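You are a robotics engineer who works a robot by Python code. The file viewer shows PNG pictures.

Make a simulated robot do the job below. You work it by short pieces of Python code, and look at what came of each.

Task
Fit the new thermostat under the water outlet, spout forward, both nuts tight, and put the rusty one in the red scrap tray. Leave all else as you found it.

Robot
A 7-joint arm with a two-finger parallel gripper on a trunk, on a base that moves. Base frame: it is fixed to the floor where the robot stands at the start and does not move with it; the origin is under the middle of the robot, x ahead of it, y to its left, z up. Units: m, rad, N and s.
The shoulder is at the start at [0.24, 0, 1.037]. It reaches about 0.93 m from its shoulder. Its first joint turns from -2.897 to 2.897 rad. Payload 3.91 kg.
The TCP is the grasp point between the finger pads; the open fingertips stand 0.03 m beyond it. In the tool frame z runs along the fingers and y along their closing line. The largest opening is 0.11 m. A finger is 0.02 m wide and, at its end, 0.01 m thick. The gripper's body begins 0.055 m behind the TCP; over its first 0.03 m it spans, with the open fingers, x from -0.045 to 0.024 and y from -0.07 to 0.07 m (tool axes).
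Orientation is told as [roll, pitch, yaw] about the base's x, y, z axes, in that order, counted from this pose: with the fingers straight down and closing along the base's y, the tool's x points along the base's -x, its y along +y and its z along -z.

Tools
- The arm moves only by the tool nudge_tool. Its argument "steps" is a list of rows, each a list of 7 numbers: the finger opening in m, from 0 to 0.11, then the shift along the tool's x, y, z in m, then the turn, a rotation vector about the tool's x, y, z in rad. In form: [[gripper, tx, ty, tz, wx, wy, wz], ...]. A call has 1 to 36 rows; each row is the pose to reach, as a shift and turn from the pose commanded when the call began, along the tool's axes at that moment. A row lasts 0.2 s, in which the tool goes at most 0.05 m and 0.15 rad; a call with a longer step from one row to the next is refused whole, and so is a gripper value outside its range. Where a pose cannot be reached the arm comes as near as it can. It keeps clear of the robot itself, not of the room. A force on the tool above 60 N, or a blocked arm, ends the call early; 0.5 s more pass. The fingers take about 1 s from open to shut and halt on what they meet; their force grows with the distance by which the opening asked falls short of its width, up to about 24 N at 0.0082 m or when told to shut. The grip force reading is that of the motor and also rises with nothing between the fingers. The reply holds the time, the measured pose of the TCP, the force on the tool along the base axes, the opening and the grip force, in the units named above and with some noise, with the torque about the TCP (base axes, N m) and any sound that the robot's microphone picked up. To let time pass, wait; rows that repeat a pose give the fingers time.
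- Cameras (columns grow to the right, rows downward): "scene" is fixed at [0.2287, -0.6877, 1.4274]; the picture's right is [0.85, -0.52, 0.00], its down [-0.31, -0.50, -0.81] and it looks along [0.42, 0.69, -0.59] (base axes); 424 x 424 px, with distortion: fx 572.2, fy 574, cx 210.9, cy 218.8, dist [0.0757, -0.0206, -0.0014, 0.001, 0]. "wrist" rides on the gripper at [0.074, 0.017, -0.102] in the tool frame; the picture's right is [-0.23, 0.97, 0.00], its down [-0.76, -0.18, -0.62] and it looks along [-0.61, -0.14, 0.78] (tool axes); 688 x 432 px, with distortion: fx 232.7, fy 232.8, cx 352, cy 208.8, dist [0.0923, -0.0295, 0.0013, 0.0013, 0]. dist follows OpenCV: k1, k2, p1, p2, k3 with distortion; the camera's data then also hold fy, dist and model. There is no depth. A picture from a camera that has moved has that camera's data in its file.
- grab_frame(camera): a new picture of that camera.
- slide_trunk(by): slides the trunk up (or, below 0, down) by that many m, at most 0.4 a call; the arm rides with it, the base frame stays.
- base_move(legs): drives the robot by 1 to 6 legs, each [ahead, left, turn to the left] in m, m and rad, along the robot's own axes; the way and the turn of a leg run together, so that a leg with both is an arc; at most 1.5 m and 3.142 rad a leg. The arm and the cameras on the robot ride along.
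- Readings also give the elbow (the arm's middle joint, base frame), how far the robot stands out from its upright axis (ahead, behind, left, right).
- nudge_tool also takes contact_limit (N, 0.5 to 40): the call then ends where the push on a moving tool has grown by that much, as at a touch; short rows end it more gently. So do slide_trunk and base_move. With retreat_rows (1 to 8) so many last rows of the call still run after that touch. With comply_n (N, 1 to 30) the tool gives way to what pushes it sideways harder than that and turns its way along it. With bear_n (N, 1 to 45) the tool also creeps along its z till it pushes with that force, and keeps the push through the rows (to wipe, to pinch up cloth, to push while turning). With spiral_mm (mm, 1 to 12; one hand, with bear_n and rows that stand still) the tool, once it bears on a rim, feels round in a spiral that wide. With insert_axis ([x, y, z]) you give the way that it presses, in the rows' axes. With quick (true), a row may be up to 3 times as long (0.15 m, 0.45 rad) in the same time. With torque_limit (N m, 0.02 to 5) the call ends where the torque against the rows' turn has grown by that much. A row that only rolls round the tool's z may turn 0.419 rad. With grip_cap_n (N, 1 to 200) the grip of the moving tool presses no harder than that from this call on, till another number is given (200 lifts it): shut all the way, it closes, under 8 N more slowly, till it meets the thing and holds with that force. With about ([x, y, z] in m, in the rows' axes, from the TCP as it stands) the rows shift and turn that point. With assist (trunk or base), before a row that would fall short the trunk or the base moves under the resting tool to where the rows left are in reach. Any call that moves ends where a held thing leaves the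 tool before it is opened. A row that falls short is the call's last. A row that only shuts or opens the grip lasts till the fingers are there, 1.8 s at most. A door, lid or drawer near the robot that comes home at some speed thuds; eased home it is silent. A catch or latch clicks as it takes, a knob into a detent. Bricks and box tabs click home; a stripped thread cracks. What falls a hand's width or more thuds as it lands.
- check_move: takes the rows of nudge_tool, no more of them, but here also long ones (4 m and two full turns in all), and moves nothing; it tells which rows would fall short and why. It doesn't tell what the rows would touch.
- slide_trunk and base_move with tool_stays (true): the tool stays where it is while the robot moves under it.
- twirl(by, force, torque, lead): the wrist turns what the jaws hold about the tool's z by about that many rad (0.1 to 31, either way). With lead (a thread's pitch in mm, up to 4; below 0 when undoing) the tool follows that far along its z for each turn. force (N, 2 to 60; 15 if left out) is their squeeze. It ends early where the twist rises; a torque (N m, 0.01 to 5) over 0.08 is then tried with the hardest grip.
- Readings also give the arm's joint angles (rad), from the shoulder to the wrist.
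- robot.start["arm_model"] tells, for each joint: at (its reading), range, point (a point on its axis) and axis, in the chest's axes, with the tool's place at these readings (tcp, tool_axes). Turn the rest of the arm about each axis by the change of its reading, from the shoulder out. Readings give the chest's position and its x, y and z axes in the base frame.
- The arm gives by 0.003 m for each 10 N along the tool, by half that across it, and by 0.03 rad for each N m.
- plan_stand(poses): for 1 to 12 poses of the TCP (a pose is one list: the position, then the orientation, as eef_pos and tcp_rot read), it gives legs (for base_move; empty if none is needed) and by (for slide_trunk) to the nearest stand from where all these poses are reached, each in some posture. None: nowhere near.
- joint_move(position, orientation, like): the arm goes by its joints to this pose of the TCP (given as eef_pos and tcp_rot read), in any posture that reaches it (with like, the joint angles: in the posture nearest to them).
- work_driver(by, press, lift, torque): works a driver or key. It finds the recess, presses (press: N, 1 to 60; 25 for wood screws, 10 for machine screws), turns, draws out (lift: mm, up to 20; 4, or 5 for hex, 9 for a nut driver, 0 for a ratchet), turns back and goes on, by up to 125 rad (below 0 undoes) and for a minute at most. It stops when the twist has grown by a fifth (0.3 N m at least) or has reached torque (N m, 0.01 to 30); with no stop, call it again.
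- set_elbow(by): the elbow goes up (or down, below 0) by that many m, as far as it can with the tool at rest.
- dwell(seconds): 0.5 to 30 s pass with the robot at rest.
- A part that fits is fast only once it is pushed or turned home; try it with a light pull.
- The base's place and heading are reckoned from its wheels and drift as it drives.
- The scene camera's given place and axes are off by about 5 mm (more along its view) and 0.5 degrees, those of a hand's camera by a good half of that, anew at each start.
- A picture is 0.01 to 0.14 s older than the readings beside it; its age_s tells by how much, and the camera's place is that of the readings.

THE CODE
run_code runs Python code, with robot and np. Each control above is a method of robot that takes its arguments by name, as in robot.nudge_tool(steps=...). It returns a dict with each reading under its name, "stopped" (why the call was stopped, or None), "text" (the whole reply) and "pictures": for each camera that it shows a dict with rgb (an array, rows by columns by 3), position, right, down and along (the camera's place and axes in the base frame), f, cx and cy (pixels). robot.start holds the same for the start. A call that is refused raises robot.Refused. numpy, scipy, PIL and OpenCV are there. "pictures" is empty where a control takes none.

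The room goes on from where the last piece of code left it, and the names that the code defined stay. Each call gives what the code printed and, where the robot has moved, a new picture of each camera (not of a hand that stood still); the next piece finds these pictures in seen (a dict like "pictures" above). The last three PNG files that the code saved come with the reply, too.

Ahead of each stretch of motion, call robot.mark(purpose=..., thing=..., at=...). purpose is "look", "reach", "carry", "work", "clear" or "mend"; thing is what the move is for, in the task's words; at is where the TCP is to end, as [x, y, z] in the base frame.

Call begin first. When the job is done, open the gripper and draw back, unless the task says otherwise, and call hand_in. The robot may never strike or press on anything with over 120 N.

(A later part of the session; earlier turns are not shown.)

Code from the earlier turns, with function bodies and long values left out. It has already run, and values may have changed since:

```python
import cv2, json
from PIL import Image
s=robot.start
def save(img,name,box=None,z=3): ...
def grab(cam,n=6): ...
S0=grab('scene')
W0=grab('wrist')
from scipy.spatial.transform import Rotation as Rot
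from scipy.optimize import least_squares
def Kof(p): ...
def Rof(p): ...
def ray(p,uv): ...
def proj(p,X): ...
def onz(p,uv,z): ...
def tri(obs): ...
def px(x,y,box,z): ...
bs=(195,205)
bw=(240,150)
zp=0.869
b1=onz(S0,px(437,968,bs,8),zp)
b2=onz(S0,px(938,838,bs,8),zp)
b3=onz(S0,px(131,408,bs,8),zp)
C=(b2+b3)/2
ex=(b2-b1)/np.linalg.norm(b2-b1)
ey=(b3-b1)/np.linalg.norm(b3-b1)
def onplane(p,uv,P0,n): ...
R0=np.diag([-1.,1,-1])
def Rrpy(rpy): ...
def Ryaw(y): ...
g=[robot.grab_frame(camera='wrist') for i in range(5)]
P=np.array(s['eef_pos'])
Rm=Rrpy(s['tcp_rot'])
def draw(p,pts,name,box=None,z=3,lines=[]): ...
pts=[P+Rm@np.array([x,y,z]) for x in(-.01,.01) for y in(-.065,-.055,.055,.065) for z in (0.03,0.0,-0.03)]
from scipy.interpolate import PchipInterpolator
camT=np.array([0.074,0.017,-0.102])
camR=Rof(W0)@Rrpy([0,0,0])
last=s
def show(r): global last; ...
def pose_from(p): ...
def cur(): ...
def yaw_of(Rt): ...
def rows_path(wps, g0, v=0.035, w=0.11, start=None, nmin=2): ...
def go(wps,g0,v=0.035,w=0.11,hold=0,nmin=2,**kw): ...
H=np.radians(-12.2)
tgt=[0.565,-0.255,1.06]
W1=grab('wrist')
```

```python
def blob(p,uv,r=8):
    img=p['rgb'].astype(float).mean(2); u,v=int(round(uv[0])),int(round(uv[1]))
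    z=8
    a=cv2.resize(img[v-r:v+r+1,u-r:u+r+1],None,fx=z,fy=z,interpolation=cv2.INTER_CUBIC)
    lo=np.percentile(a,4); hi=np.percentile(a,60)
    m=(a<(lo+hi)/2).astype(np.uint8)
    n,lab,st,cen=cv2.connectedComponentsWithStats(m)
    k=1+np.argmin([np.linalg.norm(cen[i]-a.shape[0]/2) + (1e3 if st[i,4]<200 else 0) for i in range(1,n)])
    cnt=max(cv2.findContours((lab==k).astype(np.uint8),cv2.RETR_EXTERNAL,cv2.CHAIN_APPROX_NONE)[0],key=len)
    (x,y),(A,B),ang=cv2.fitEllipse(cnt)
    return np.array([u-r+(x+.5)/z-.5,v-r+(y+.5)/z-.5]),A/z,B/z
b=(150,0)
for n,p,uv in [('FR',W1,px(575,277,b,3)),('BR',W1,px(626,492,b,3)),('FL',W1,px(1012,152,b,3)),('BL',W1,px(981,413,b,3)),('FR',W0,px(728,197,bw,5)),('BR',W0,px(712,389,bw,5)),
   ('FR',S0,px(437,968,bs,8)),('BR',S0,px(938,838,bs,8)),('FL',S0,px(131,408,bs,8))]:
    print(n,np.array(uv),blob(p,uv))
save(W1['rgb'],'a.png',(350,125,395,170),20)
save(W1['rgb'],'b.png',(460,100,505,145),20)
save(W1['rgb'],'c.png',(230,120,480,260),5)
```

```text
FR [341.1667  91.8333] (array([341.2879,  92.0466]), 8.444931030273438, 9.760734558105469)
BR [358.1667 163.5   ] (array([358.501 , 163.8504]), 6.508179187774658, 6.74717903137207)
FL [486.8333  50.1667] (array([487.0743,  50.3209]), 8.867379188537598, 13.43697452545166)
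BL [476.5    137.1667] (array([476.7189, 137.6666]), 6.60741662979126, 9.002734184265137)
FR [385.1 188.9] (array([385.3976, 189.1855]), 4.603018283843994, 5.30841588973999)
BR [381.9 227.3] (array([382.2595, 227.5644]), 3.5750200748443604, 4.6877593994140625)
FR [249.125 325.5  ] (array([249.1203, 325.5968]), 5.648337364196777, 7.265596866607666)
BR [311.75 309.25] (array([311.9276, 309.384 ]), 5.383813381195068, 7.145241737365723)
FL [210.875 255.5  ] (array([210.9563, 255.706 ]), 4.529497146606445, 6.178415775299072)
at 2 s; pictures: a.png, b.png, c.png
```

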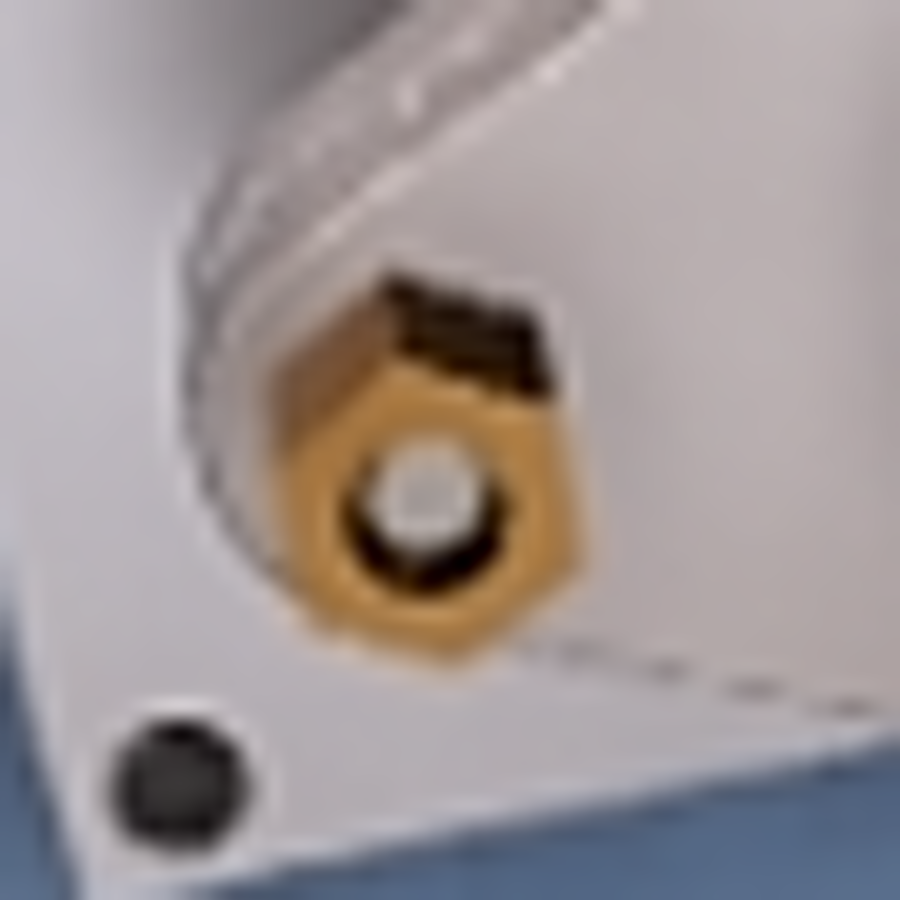

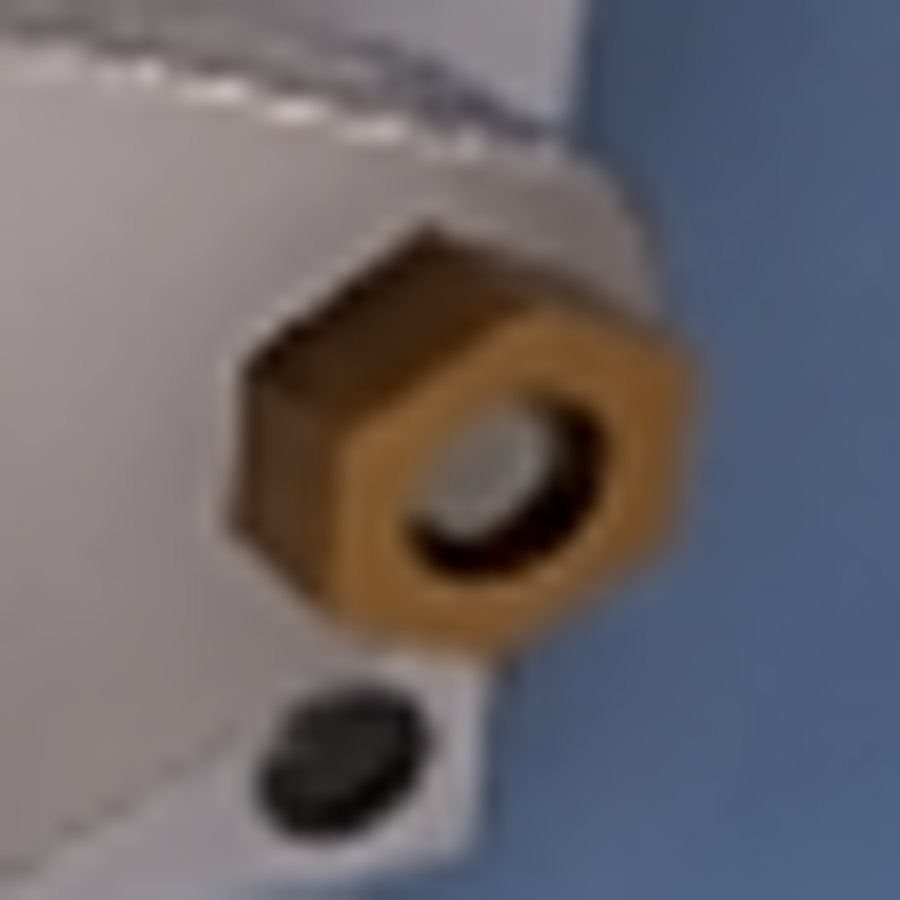

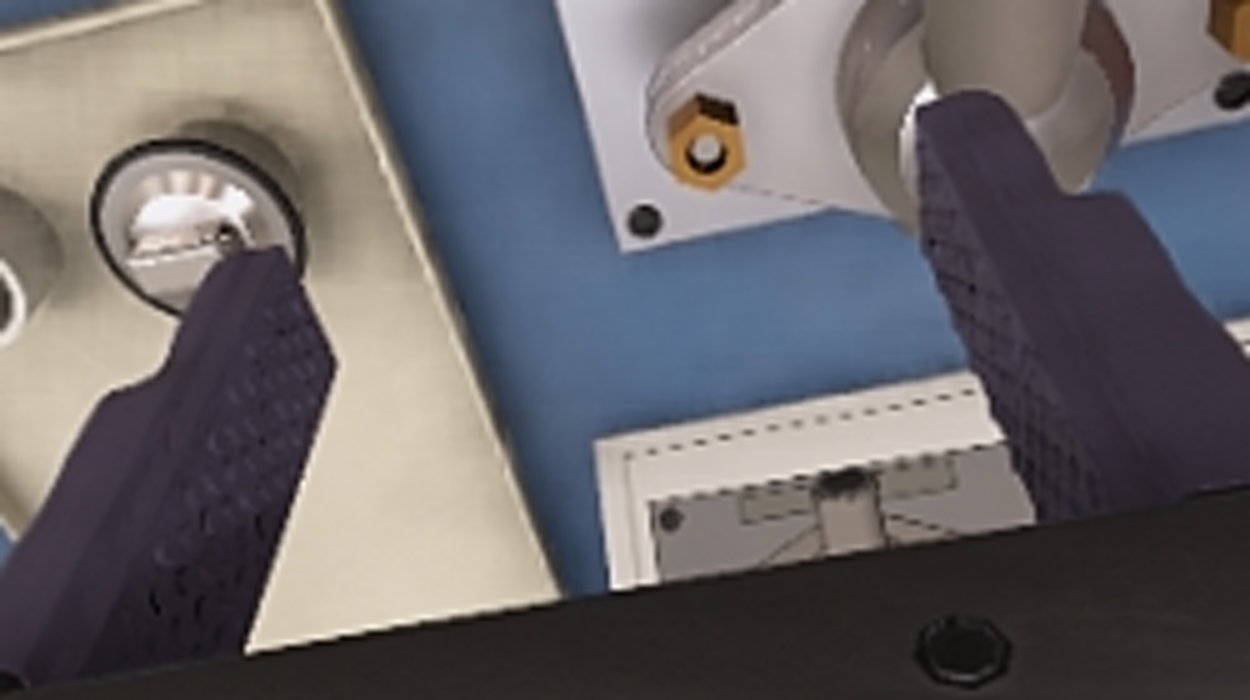

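```python
views={'W0':(W0,s),'W1':(W1,last)}
obs=[]  # (view, kind, key, uv, sigma)
def add(v,key,uv,sg=0.4): obs.append((v,key,np.array(uv,float),sg))
for v,k,uv in [('W1','FR',(341.29,92.05)),('W1','BR',(358.5,163.85)),('W1','FL',(487.07,50.32)),('W1','BL',(476.72,137.67)),('W0','FR',(385.4,189.19)),('W0','BR',(382.26,227.56)),
  ('S','FR',(249.12,325.6)),('S','BR',(311.93,309.38)),('S','FL',(210.96,255.71))]: add(v,k,uv,0.25)
hexR=[px(*q,(350,125),20) for q in [(398,350),(555,402),(586,566),(458,670),(312,622),(278,468)]]
hexL=[px(*q,(460,100),20) for q in [(538,292),(700,358),(678,535),(490,672),(325,610),(340,432)]]
add('W1','nR',np.mean(hexR,0));add('W1','nL',np.mean(hexL,0))
add('S','nR',px(663,520,bs,8));add('S','nL',px(412,152,bs,8))
add('W0',('f',1,-1,0.11),px(120,119,bw,5));add('W0',('f',-1,-1,0.11),px(183,234,bw,5))
add('W0',('f',1,1,0.11),px(840,104,(160,100),3));add('W0',('f',-1,1,0.11),px(840,191,(160,100),3))
b=(230,120)
add('W1',('f',1,-1,0.0795),px(285,250,b,5));add('W1',('f',-1,-1,0.0795),px(337,364,b,5))
add('W1',('f',1,1,0.0795),px(917,107,b,5));add('W1',('f',-1,1,0.0795),px(920,240,b,5))
def meas_pose(p,r):
    P,Rt=pose_from(p)
    P2=np.array(r['eef_pos']);R2=Rrpy(r['tcp_rot'])
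    return (P+P2)/2, Rt@Rot.from_rotvec(0.4*Rot.from_matrix(Rt.T@R2).as_rotvec()).as_matrix()
def mkcam(p,pos,Rc):
    q=dict(p); q['position']=pos; q['right'],q['down'],q['along']=Rc; return q
def unpack(x):
    d={}
    d['cT']=camT+x[0:3]; d['cR']=Rot.from_rotvec(x[3:6]).as_matrix()@camR
    d['S']=mkcam(S0,S0['position']+x[6:9],Rot.from_rotvec(x[9:12]).as_matrix()@Rof(S0))
    c=np.array([0.61,-0.196,0.869])+x[12:15]; h=np.radians(-12.2)+x[15]
    e1=np.array([np.cos(h),np.sin(h),0]);e2=np.array([-np.sin(h),np.cos(h),0]);e3=np.array([0,0,1.])
    a=0.046+x[16];bb=0.076+x[17];n=0.054+x[18];zn=0.066+x[19]
    d['pts']={'FR':c-a*e1-bb*e2,'BR':c+a*e1-bb*e2,'FL':c-a*e1+bb*e2,'BL':c+a*e1+bb*e2,'nR':c-n*e2+zn*e3,'nL':c+n*e2+zn*e3,
              'sR':c-n*e2+(0.063+x[21])*e3,'sL':c+n*e2+(0.063+x[21])*e3}
    d['fw']=0.009+x[20]; d['c']=c;d['h']=h;d['e1']=e1;d['e2']=e2
    for i,(k,(p,r)) in enumerate(views.items()):
        P,Rt=meas_pose(p,r); e=x[22+6*i:28+6*i]
        P=P+e[:3];Rt=Rot.from_rotvec(e[3:]).as_matrix()@Rt
        d[k]=mkcam(p,P+Rt@d['cT'],d['cR']@Rt.T); d['T'+k]=(P,Rt)
    return d
def resid(x,verbose=False):
    d=unpack(x);out=[]
    for v,k,uv,sg in obs:
        if isinstance(k,tuple):
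            P,Rt=d['T'+v]; X=P+Rt@np.array([k[1]*d['fw'],k[2]*k[3]/2,0.03])
        else: X=d['pts'][k]
        e=proj(d[v],X)[0]-uv
        if verbose: print(v,k,np.round(e,2))
        out+=list(e/sg)
    pri=[.003]*3+[.005]*3+[.005]*3+[.009]*3+[.05]*3+[.1,.003,.003,.005,.01,.002,.01]+([.0006]*3+[.0012]*3)*len(views)
    return np.r_[out,x/np.array(pri)]
def BA(verbose=True):
    global D,TC,SC
    r=least_squares(resid,np.zeros(22+6*len(views)),x_scale=0.001,diff_step=None)
    resid(r.x,verbose); D=unpack(r.x); sd=np.sqrt(np.diag(np.linalg.inv(r.jac.T@r.jac)))
    print('x',r.x[:22]);print('sd',sd[:22]);print('c',D['c'],np.degrees(D['h']),'nR',D['pts']['nR'],'nL',D['pts']['nL'],'cost',r.cost)
    TC=mkcam(W0,D['cT'],D['cR']); SC=D['S']
BA()
for hx,k in((hexR,'nR'),(hexL,'nL')):
    Q=np.array([onz(D['W1'],u,D['pts'][k][2]) for u in hx]); c=Q.mean(0)
    print(k,c,np.linalg.norm(Q-c,axis=1),np.degrees(np.arctan2((Q-c)[:,1],(Q-c)[:,0]))%60)
```

```text
W1 FR [-0.03 -0.11]
W1 BR [0.01 0.06]
W1 FL [-0.02  0.05]
W1 BL [ 0.03 -0.06]
W0 FR [-0.02  0.01]
W0 BR [-0.06  0.01]
S FR [ 0.05 -0.03]
S BR [-0.05 -0.03]
S FL [-0.02  0.04]
W1 nR [0.17 0.05]
W1 nL [-0.02  0.02]
S nR [0.02 0.24]
S nL [ 0.04 -0.2 ]
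W0 ('f', 1, -1, 0.11) [0.22 0.38]
W0 ('f', -1, -1, 0.11) [ 0.07 -0.03]
W0 ('f', 1, 1, 0.11) [0.1  0.31]
W0 ('f', -1, 1, 0.11) [-0.07 -0.42]
W1 ('f', 1, -1, 0.0795) [-0.43 -0.54]
W1 ('f', -1, -1, 0.0795) [ 0.1 -0.2]
W1 ('f', 1, 1, 0.0795) [-0.63 -0.04]
W1 ('f', -1, 1, 0.0795) [0.73 0.54]
x [-0.0032  0.001  -0.0009  0.0002  0.0023 -0.0045  0.0024 -0.0005 -0.0008 -0.003  -0.0024  0.0017  0.0047 -0.0011  0.0016 -0.0003  0.      0.0002
  0.0001 -0.0005  0.0001  0.    ]
sd [0.0004 0.0005 0.0003 0.0029 0.0029 0.0017 0.0033 0.0033 0.0035 0.0038 0.0037 0.0034 0.0012 0.0008 0.0019 0.0025 0.0003 0.0005 0.0004 0.0006 0.0001
 0.01  ]
c [ 0.6147 -0.1971  0.8706] -12.219064288713739 nR [ 0.6032 -0.25    0.9361] nL [ 0.6261 -0.1442  0.9361] cost 9.365825651893582
nR [ 0.6032 -0.2501  0.9361] [0.0091 0.0085 0.0087 0.0089 0.0084 0.0084] [48.1087 49.7601 45.3438 46.7348 49.3181 46.5167]
nL [ 0.6262 -0.1442  0.9361] [0.0089 0.0085 0.0089 0.0091 0.0086 0.009 ] [47.3446 45.8908 48.1574 48.8964 45.5784 47.3142]
at 2 s; pictures: none, as the robot has not moved
```

```python
def zfit(p,xy,uv):
    o,d=ray(p,uv); t=((np.array(xy[:2])-o[:2])@d[:2])/(d[:2]@d[:2]); return (o+t*d)
print('nut bottom',zfit(D['W1'],onz(D['W1'],hexR[0],0.9361),px(385,268,(350,125),20)),zfit(D['W1'],onz(D['W1'],hexL[0],0.9361),px(430,222,(460,100),20)),zfit(D['W1'],onz(D['W1'],hexL[5],0.9361),px(243,365,(460,100),20)))
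def circ(c,r,z,n=48):
    t=np.linspace(0,2*np.pi,n+1); return np.c_[c[0]+r*np.cos(t),c[1]+r*np.sin(t),np.full(n+1,z)]
def hexa(c,z,a0=47.8,r=0.00866):
    t=np.radians(a0+60*np.arange(7)); return np.c_[c[0]+r*np.cos(t),c[1]+r*np.sin(t),np.full(7,z)]
c=D['c'];nR=D['pts']['nR'];nL=D['pts']['nL']
draw(SC,[],'b.png',(215,205,315,305),10,[circ(c,.026,.919),circ(c,.026,.945),circ(c,.018,.955),hexa(nR,.919),hexa(nR,.936)])
# commanded pose is tracked from here on
cmd=[np.array([0.5658,-0.2559,1.0602]),Ryaw(H),0.08]
def go(wps,v=0.035,w=0.11,hold=0,nmin=2,**kw):
    global cmd
    rows=rows_path(wps,cmd[2],v,w,start=(cmd[0],cmd[1]),nmin=nmin); rows+= [rows[-1]]*hold
    r=robot.nudge_tool(steps=rows,**kw); show(r)
    P,Rt=cur(); print('cam-pose',P,yaw_of(Rt),'rows',len(rows))
    if r['stopped'] is None: cmd=[np.array(wps[-1][0],float),wps[-1][1],wps[-1][2]]
    else: cmd=[(P+np.array(r['eef_pos']))/2,Rt,wps[-1][2]]
    return r
robot.mark(purpose='reach',thing='right nut',at=[0.603,-0.250,0.954])
go([([nR[0],nR[1],0.985],Ryaw(H),0.026)])
W2=grab('wrist');S2=grab('scene');views['W2']=(W2,last)
save(W2['rgb'],'a.png',(280,40,560,260),5)
```

```text
nut bottom [ 0.5943 -0.2484  0.9255] [ 0.6176 -0.1424  0.9248] [ 0.6202 -0.1512  0.9254]
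time_s: 3.8
eef_pos: [0.6029, -0.2506, 0.9843]
tcp_rot: [0.0, 0.003, -0.215]
contact_force: [-0.4, 1.3, 0.0]
torque: [-0.01, -0.01, -0.02]
width: 0.0263
grip_force: 0.1
joint angles: [-0.4, 1.787, 1.314, 1.936, 1.272, 1.728, 1.768]
elbow: [0.5739, 0.1038, 1.1222]
joints allow a turn about the tool's z of: [1.222, -4.887]
trunk travel left (down, up): [-0.552, 0.131]
robot x, y, heading: [0.0025, -0.0027, 0.002]
stands out: [0.665, 0.34, 0.34, 0.34]
chest position: [0.1387, -0.0006, 1.0365]
chest axes: [[1.0, 0.0, -0.0001], [0.0, 1.0, 0.0], [0.0001, 0.0, 1.0]]
cam-pose [ 0.6032 -0.2495  0.9853] [ 0.0011  0.0013 -0.2161] rows 5
at 4 s; pictures: scene, wrist, b.png, a.png
```

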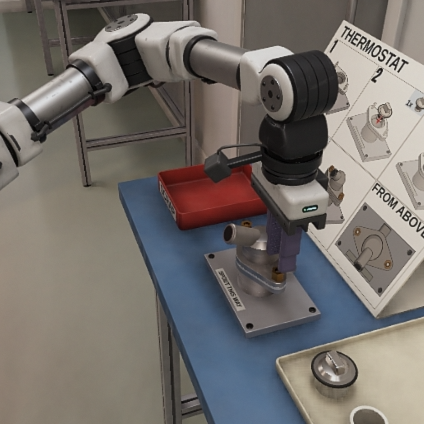

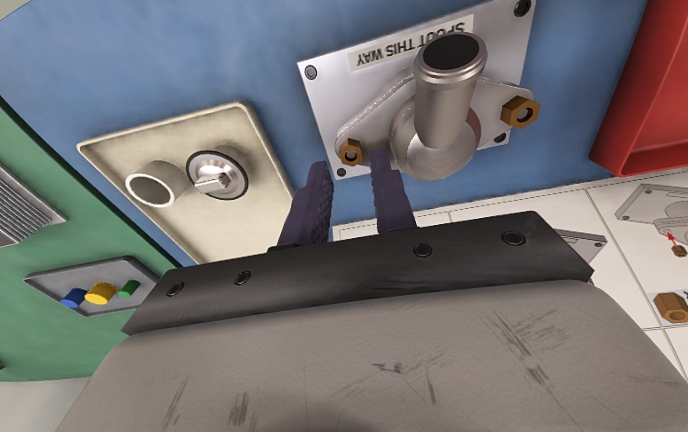

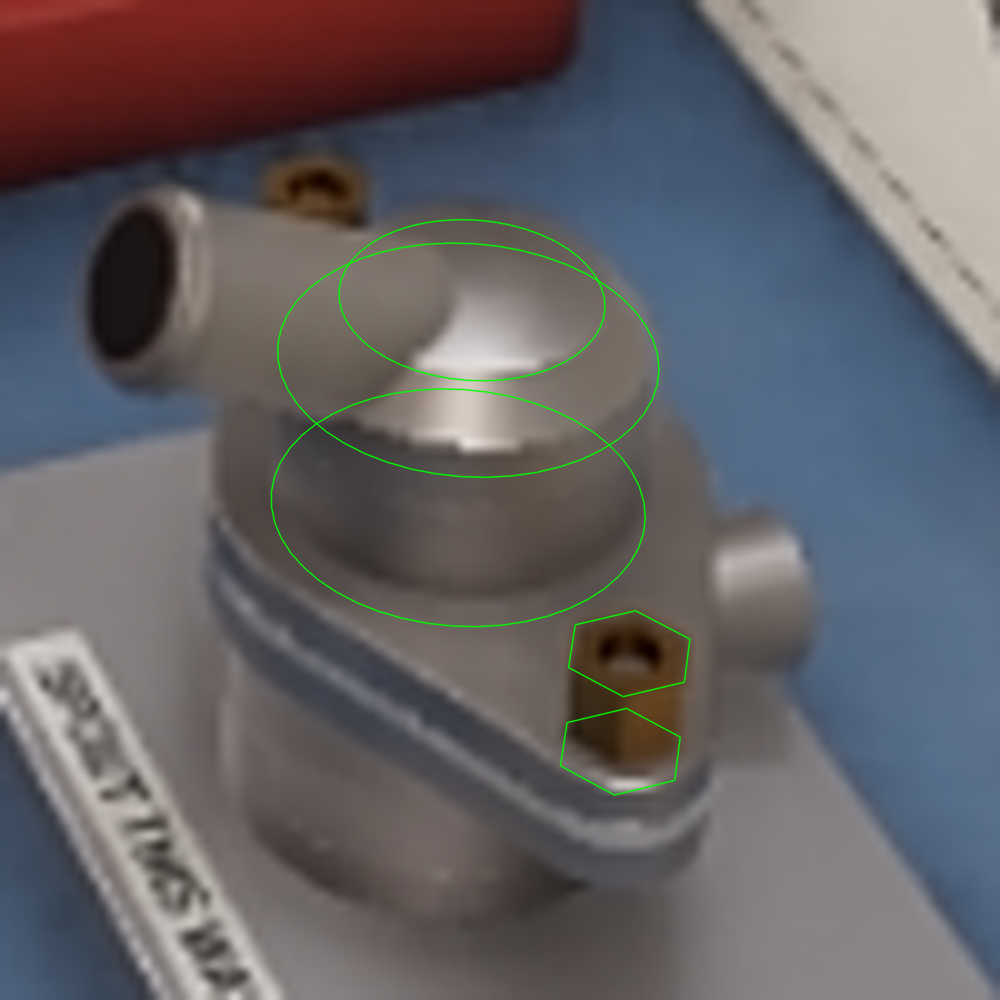

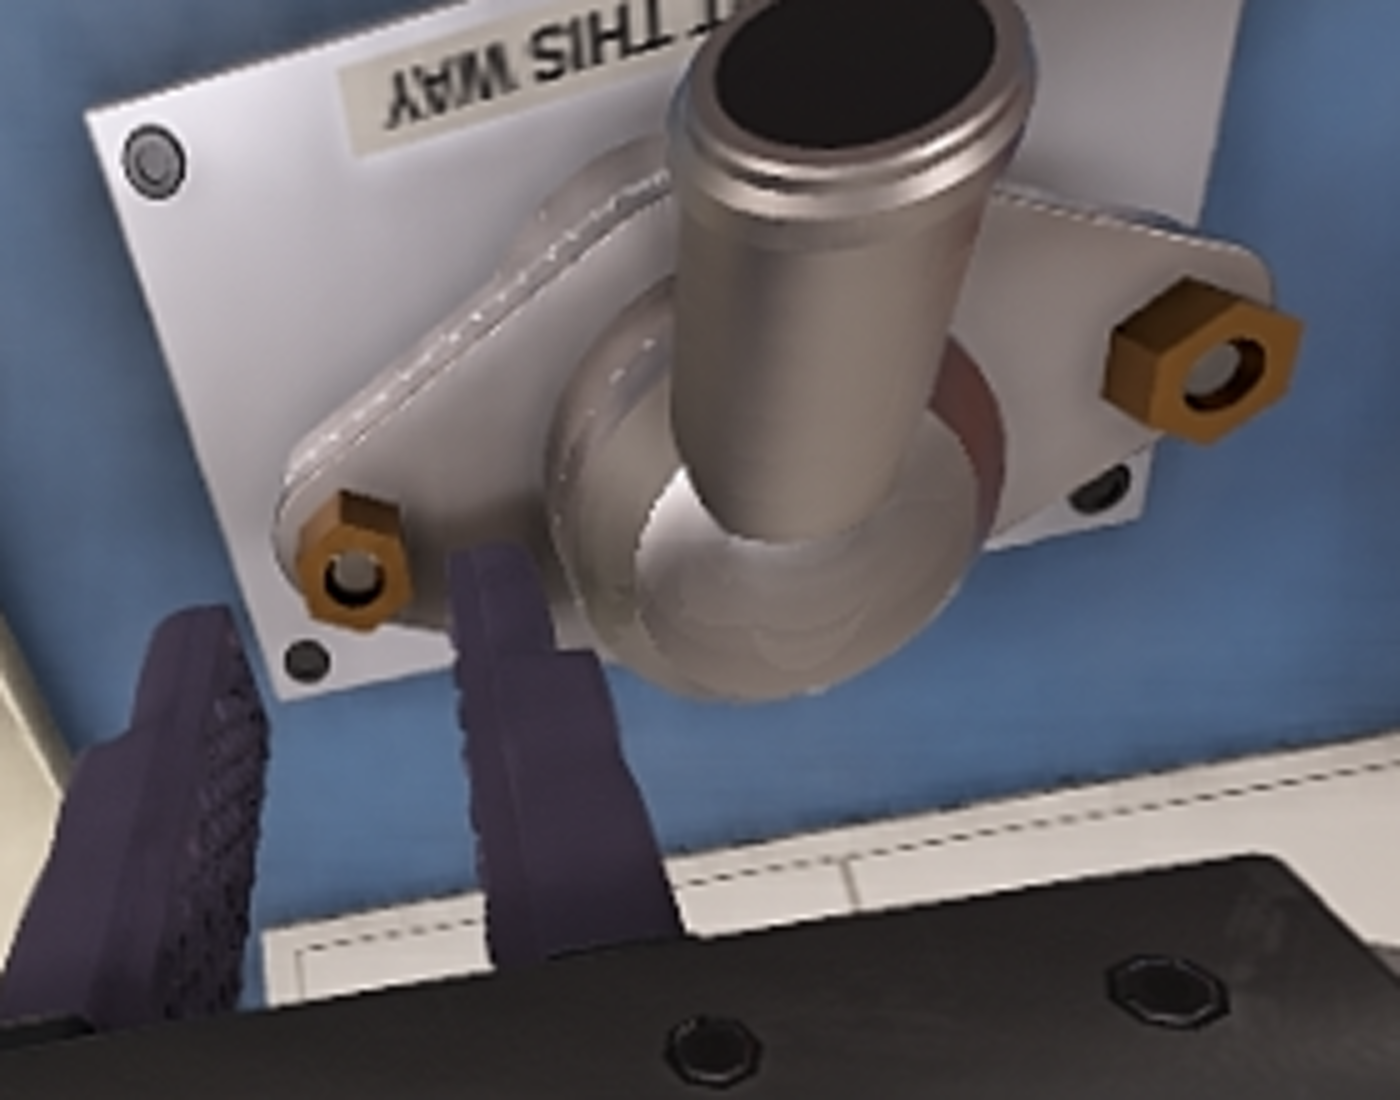

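```python
b=(280,40)
add('W2','FR',px(155,162,b,5),0.3);add('W2','BR',px(307,661,b,5),0.3)
hexR2=[px(*q,b,5) for q in [(340,520),(402,537),(414,597),(370,633),(312,616),(297,560)]]
hexL2=[px(*q,b,5) for q in [(1243,297),(1305,321),(1283,391),(1208,446),(1148,426),(1160,352)]]
add('W2','nR',np.mean(hexR2,0),0.3);add('W2','nL',np.mean(hexL2,0),0.3)
add('W2',('f',1,-1,0.026),px(226,604,b,5),0.6);add('W2',('f',-1,-1,0.026),px(271,725,b,5),0.6);add('W2',('f',1,1,0.026),px(449,553,b,5),0.6)
BA()
P,Rt=D['TW2'];print(P,yaw_of(Rt),'nut in tool',Rt.T@(D['pts']['nR']-P))
c=D['c'];nR=D['pts']['nR'];nL=D['pts']['nL'];zt=nR[2]
L=[circ(c,.026,zt-.012),circ(c,.026,zt+.013),circ(c,.0185,zt+.021),hexa(nR,zt-.012),hexa(nR,zt),hexa(nL,zt-.012),hexa(nL,zt)]
draw(D['W2'],[],'a.png',(280,40,560,260),5,L)
draw(dict(SC,rgb=S2['rgb']),[P+Rt@np.array([x,y,0.03]) for x in(-.009,.009) for y in(-.023,-.013)],'b.png',(215,205,315,305),10,L)
```

```text
W1 FR [-0.04 -0.07]
W1 BR [-0.02  0.07]
W1 FL [-0.03  0.09]
W1 BL [ 0.05 -0.09]
W0 FR [-0.02  0.01]
W0 BR [-0.04  0.03]
S FR [ 0.07 -0.04]
S BR [-0.07 -0.02]
S FL [-0.01  0.04]
W1 nR [ 0.09 -0.02]
W1 nL [ 0.14 -0.14]
S nR [0.04 0.29]
S nL [-0.01 -0.22]
W0 ('f', 1, -1, 0.11) [0.11 0.3 ]
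W0 ('f', -1, -1, 0.11) [-0.03 -0.04]
W0 ('f', 1, 1, 0.11) [0.16 0.22]
W0 ('f', -1, 1, 0.11) [-0.02 -0.43]
W1 ('f', 1, -1, 0.0795) [-0.5  -0.63]
W1 ('f', -1, -1, 0.0795) [ 0.04 -0.21]
W1 ('f', 1, 1, 0.0795) [-0.59 -0.13]
W1 ('f', -1, 1, 0.0795) [0.77 0.53]
W2 FR [-0.03 -0.13]
W2 BR [ 0.05 -0.01]
W2 nR [0.05 0.09]
W2 nL [-0.07  0.05]
W2 ('f', 1, -1, 0.026) [ 1.61 -0.11]
W2 ('f', -1, -1, 0.026) [0.78 0.01]
W2 ('f', 1, 1, 0.026) [-1.98  0.98]
x [-0.0035  0.0009 -0.0009 -0.0012  0.0017 -0.0043  0.0025 -0.0007 -0.0013 -0.0035 -0.0016  0.002   0.0043 -0.0007  0.0015  0.0004 -0.      0.0003
  0.0002 -0.0006  0.0002  0.    ]
sd [0.0004 0.0004 0.0003 0.0024 0.0023 0.0016 0.0032 0.0031 0.0034 0.0038 0.0036 0.0033 0.0008 0.0005 0.0014 0.0022 0.0003 0.0004 0.0003 0.0006 0.0001
 0.01  ]
c [ 0.6143 -0.1967  0.8705] -12.17921839412779 nR [ 0.6029 -0.2497  0.9359] nL [ 0.6258 -0.1437  0.9359] cost 21.658781097850337
[ 0.6032 -0.2503  0.9847] [ 0.0006  0.0022 -0.2159] nut in tool [0.0003 0.0005 0.0488]
at 4 s; pictures: a.png, b.png
```

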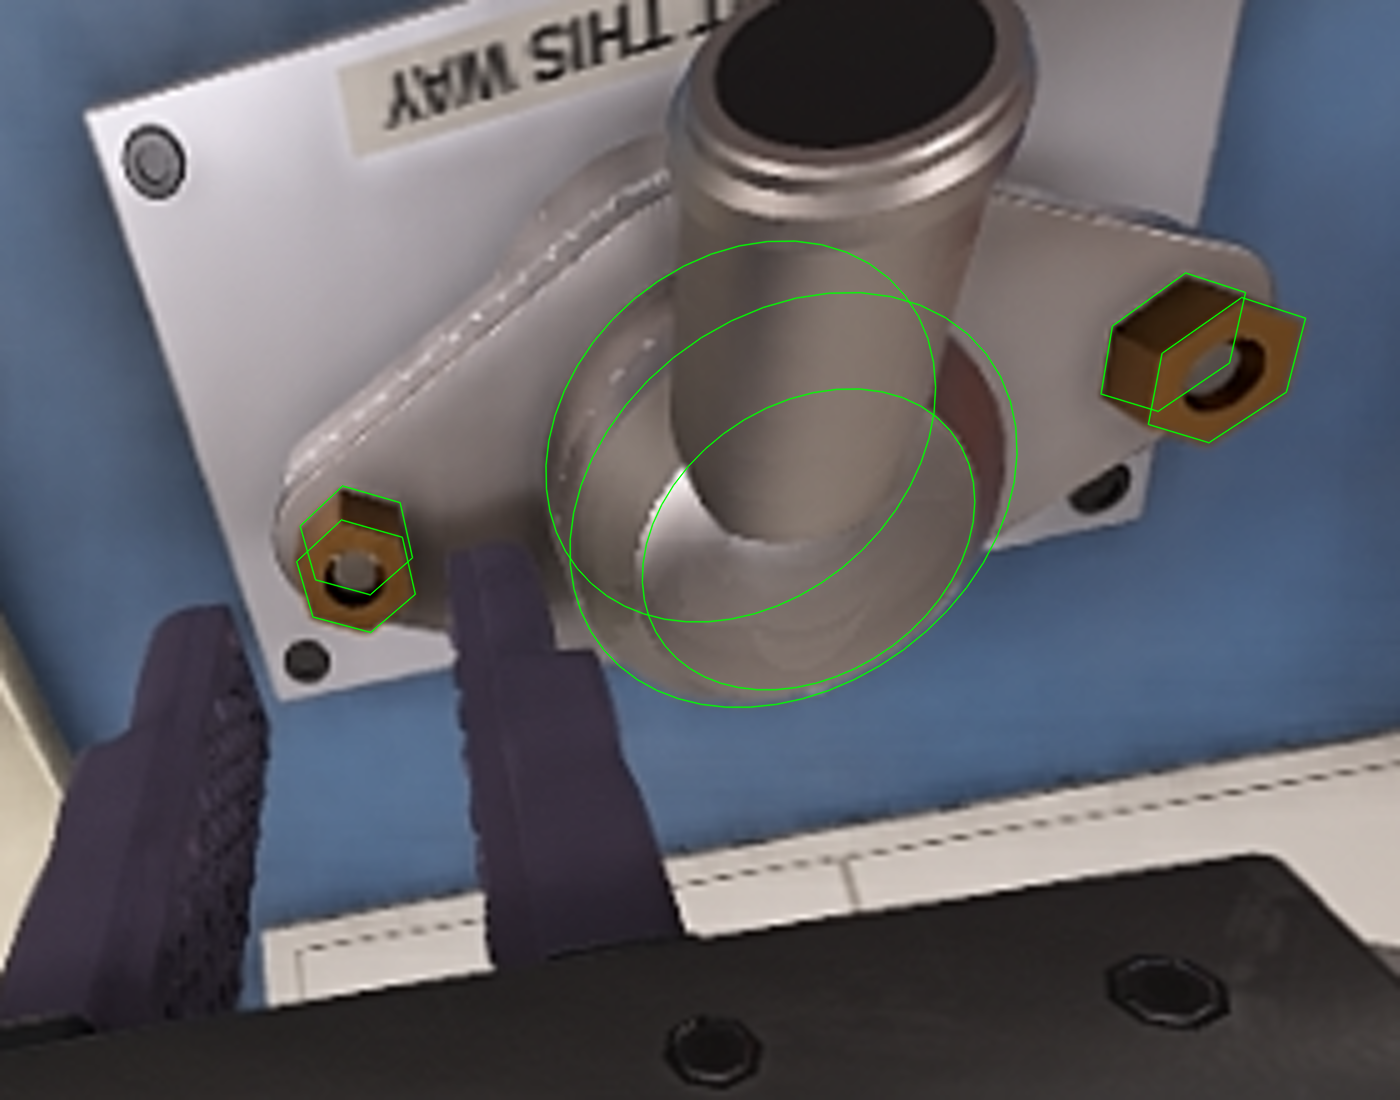

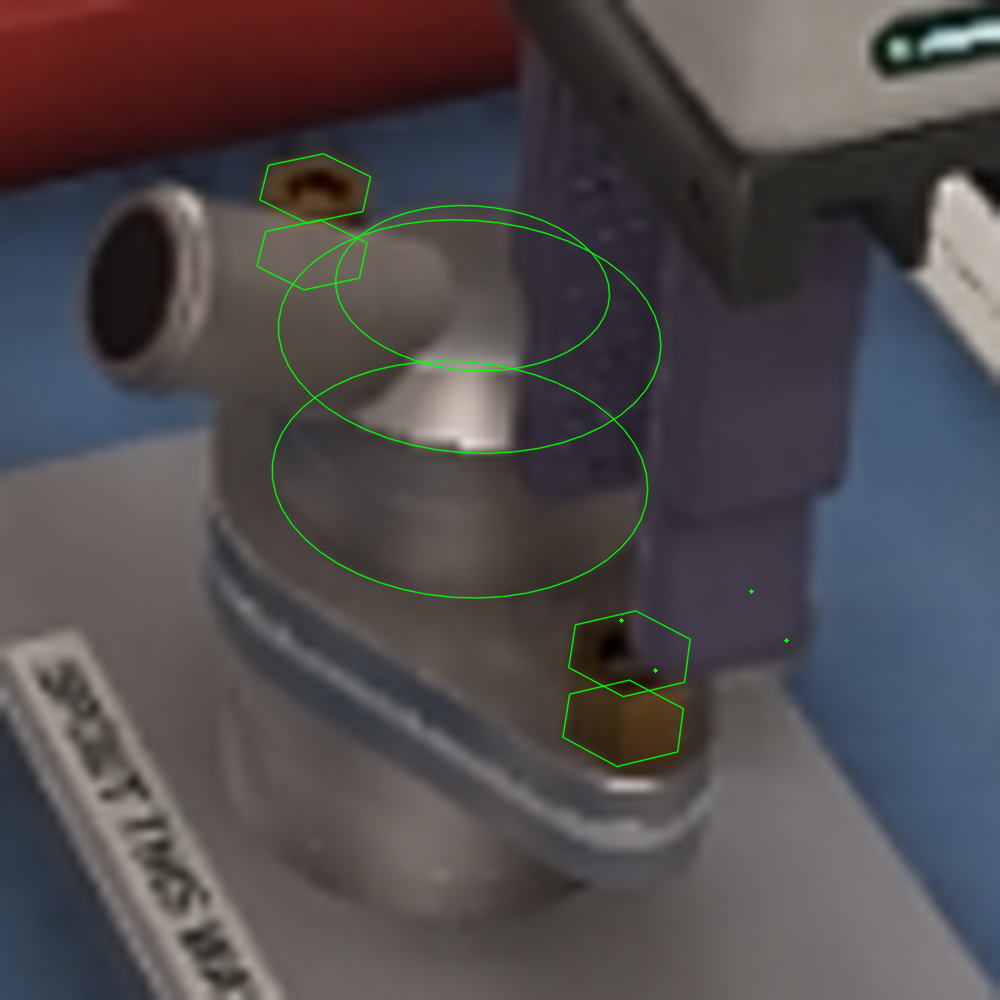

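```python
def resid(x,verbose=False):
    d=unpack(x[:-1]);out=[]
    for v,k,uv,sg in obs:
        if isinstance(k,tuple):
            P,Rt=d['T'+v]; X=P+Rt@np.array([k[1]*d['fw'],k[2]*(k[3]+x[-1])/2,0.03])
        else: X=d['pts'][k]
        e=proj(d[v],X)[0]-uv
        if verbose: print(v,k,np.round(e,2))
        out+=list(e/sg)
    pri=[.003]*3+[.005]*3+[.005]*3+[.009]*3+[.05]*3+[.1,.003,.003,.005,.01,.002,.01]+([.0006]*3+[.0015]*3)*len(views)+[.004]
    return np.r_[out,x/np.array(pri)]
def BA(verbose=True):
    global D,TC,SC,GAP
    r=least_squares(resid,np.zeros(23+6*len(views)),x_scale=0.001)
    resid(r.x,verbose); D=unpack(r.x[:-1]); sd=np.sqrt(np.diag(np.linalg.inv(r.jac.T@r.jac))); GAP=r.x[-1]
    print('x',r.x[:22],GAP);print('sd',sd[:22]);print('c',D['c'],np.degrees(D['h']),'nR',D['pts']['nR'],'nL',D['pts']['nL'],'cost',r.cost)
    TC=mkcam(W0,D['cT'],D['cR']); SC=D['S']
BA()
P,Rt=D['TW2'];print(P,yaw_of(Rt),'nut in tool',Rt.T@(D['pts']['nR']-P))
c=D['c'];nR=D['pts']['nR'];nL=D['pts']['nL'];zt=nR[2]
def fingerlines(P,Rt,w):
    L=[]
    for sg in(-1,1):
        y0=sg*(w+GAP)/2;y1=sg*((w+GAP)/2+0.01)
        for z in (0.03,0.01): L.append([P+Rt@np.array(q) for q in [(-.01,y0,z),(.01,y0,z),(.01,y1,z),(-.01,y1,z),(-.01,y0,z)]])
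    return L
draw(dict(SC,rgb=S2['rgb']),[],'b.png',(215,205,315,305),10,fingerlines(P,Rt,0.026))
draw(D['W2'],[],'a.png',(280,120,430,260),8,fingerlines(P,Rt,0.026))
draw(dict(SC,rgb=S0['rgb']),[],'c.png',(70,170,200,310),8,fingerlines(*D['TW0'],0.11))
```

```text
W1 FR [-0.05 -0.06]
W1 BR [-0.03  0.07]
W1 FL [-0.02  0.1 ]
W1 BL [ 0.04 -0.1 ]
W0 FR [-0.    0.02]
W0 BR [-0.03  0.02]
S FR [ 0.04 -0.05]
S BR [-0.03 -0.01]
S FL [-0.02  0.05]
W1 nR [ 0.09 -0.03]
W1 nL [ 0.14 -0.15]
S nR [0.03 0.27]
S nL [-0.02 -0.23]
W0 ('f', 1, -1, 0.11) [0.36 0.24]
W0 ('f', -1, -1, 0.11) [ 0.2  -0.09]
W0 ('f', 1, 1, 0.11) [-0.06  0.28]
W0 ('f', -1, 1, 0.11) [-0.24 -0.39]
W1 ('f', 1, -1, 0.0795) [-0.69 -0.59]
W1 ('f', -1, -1, 0.0795) [-0.14 -0.18]
W1 ('f', 1, 1, 0.0795) [-0.26 -0.2 ]
W1 ('f', -1, 1, 0.0795) [1.06 0.47]
W2 FR [-0.04 -0.11]
W2 BR [ 0.05 -0.01]
W2 nR [0.06 0.1 ]
W2 nL [-0.07  0.03]
W2 ('f', 1, -1, 0.026) [0.6  0.11]
W2 ('f', -1, -1, 0.026) [-0.16  0.2 ]
W2 ('f', 1, 1, 0.026) [-0.81  0.72]
x [-0.002   0.0011 -0.0035 -0.0009  0.0012 -0.0044  0.0018 -0.0004  0.0002 -0.0047 -0.0009  0.0022  0.003  -0.0001  0.0043  0.0005 -0.      0.0003
  0.0002 -0.0007  0.0003  0.    ] 0.0019296441873416172
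sd [0.0006 0.0004 0.0008 0.0024 0.0024 0.0016 0.0032 0.0031 0.0035 0.0038 0.0036 0.0033 0.0009 0.0006 0.0016 0.0023 0.0003 0.0004 0.0003 0.0006 0.0001
 0.01  ]
c [ 0.613  -0.1961  0.8733] -12.169885038465797 nR [ 0.6016 -0.2491  0.9386] nL [ 0.6245 -0.1431  0.9386] cost 14.529385666522002
[ 0.6032 -0.2503  0.9847] [ 0.0005  0.0022 -0.2159] nut in tool [0.0017 0.0008 0.0461]
at 4 s; pictures: b.png, a.png, c.png
```

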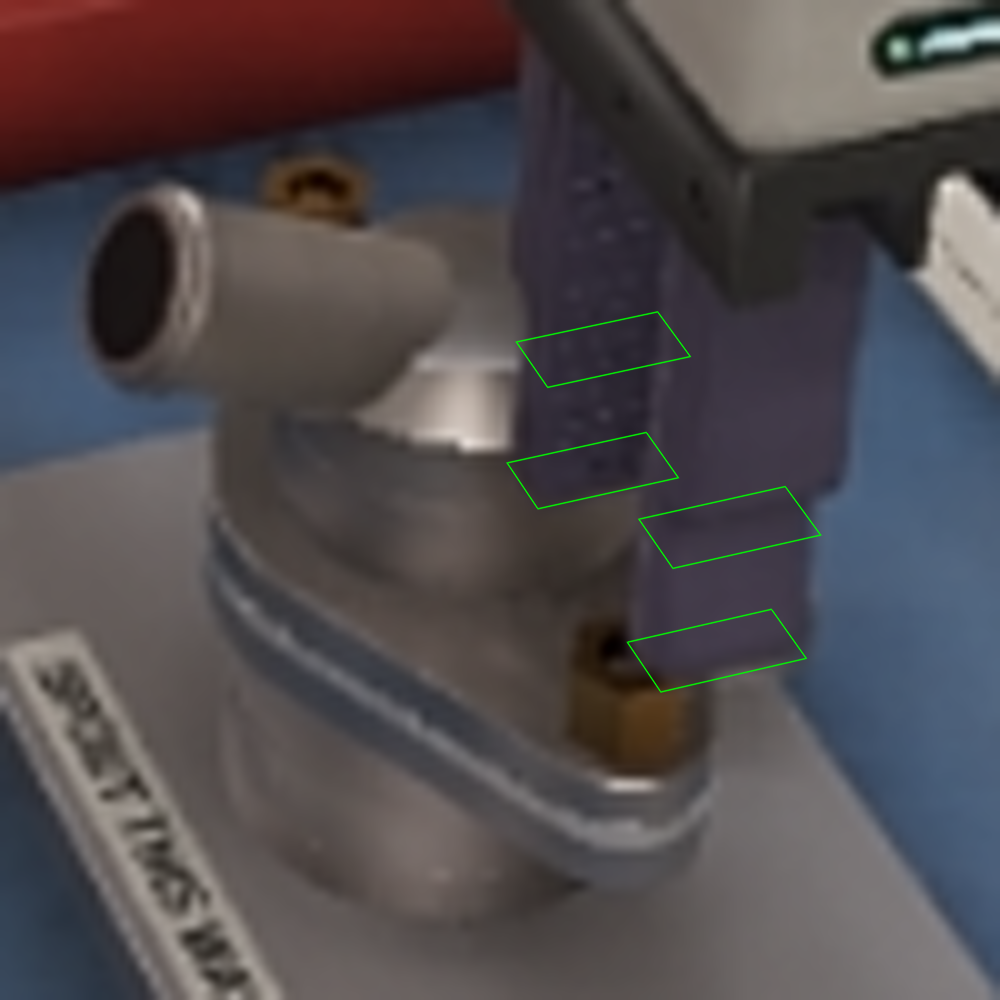

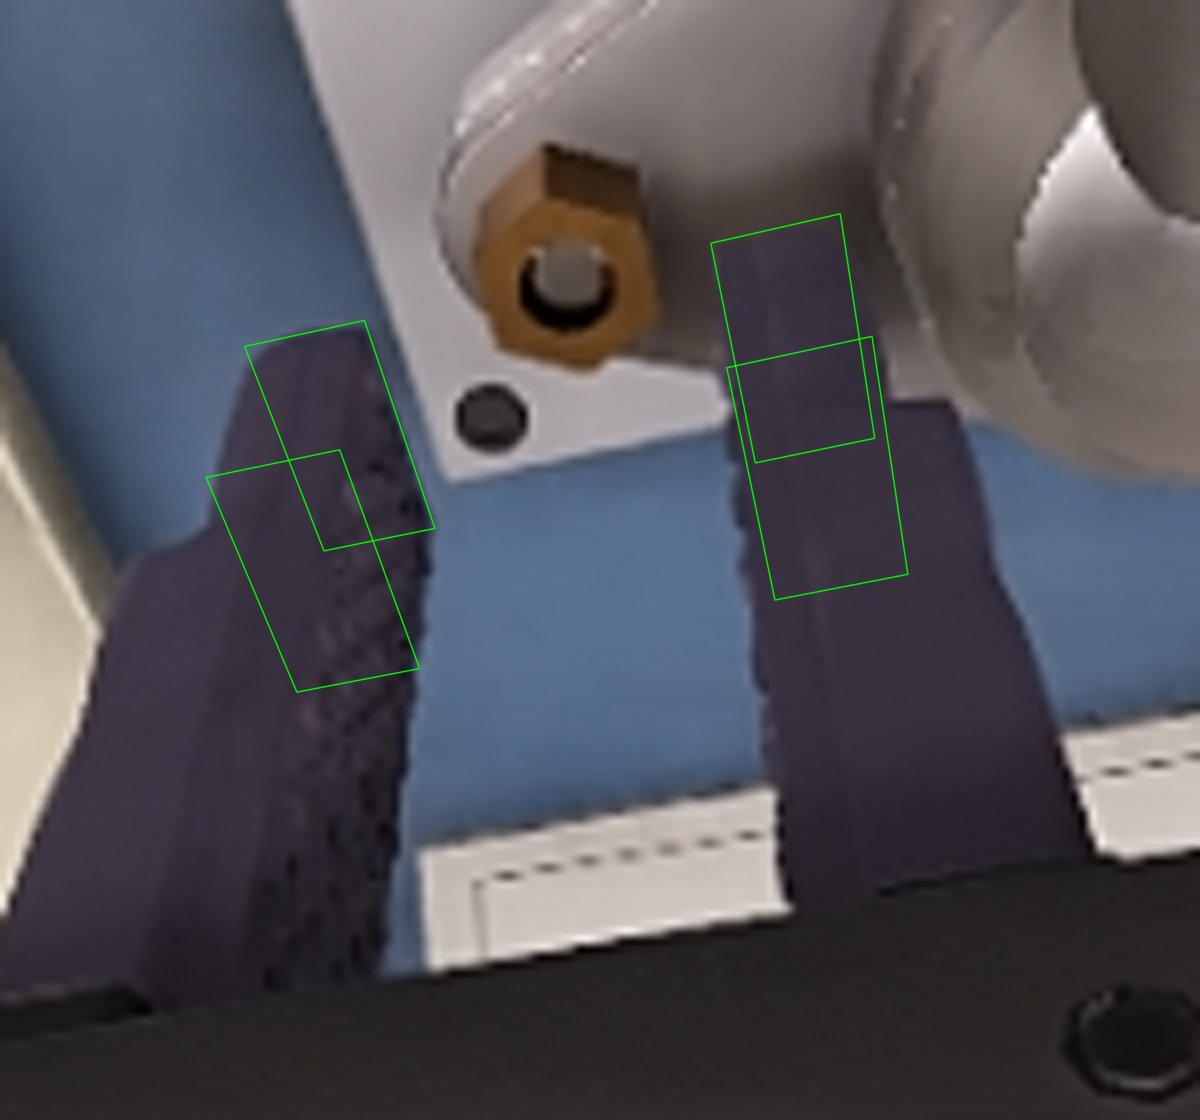

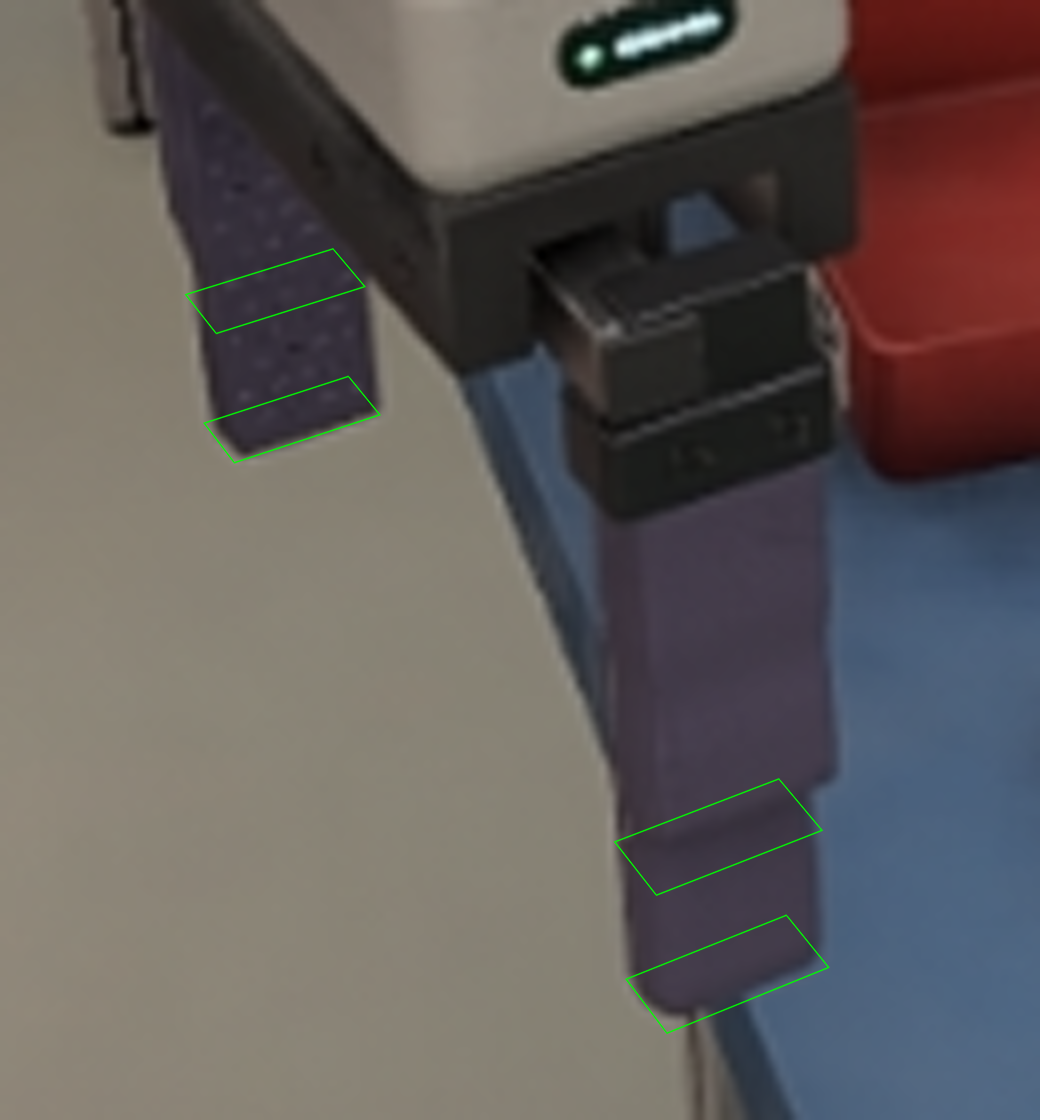

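```python
go([([0.6019,-0.2492,0.959],Ryaw(H),0.022)],contact_limit=6)
W3=grab('wrist');S3=grab('scene');views['W3']=(W3,last)
P,Rt=meas_pose(W3,last)
def wc(p,P,Rt): return mkcam(p,P+Rt@D['cT'],D['cR']@Rt.T)
L=[hexa(nR,zt-.012),hexa(nR,zt),hexa(nL,zt-.012),hexa(nL,zt)]
draw(wc(W3,P,Rt),[],'a.png',(280,120,430,260),8,L)
draw(dict(SC,rgb=S3['rgb']),[],'b.png',(215,205,315,305),10,fingerlines(P,Rt,0.022))
```

```text
time_s: 5.3
eef_pos: [0.6014, -0.2494, 0.9581]
tcp_rot: [0.0, 0.002, -0.215]
contact_force: [0.6, -0.2, 0.8]
torque: [-0.03, 0.01, 0.02]
width: 0.0235
grip_force: 0.1
joint angles: [-0.408, 1.756, 1.356, 1.97, 1.312, 1.695, 1.759]
elbow: [0.5801, 0.1074, 1.1102]
joints allow a turn about the tool's z of: [1.222, -4.887]
trunk travel left (down, up): [-0.552, 0.131]
robot x, y, heading: [0.0025, -0.0027, 0.002]
stands out: [0.665, 0.34, 0.34, 0.34]
chest position: [0.1386, -0.0006, 1.0365]
chest axes: [[1.0, 0.0, 0.0], [0.0, 1.0, 0.0], [0.0, 0.0, 1.0]]
cam-pose [ 0.6007 -0.2493  0.9591] [ 0.0006  0.0005 -0.2147] rows 2
at 5 s; pictures: scene, wrist, a.png, b.png
```

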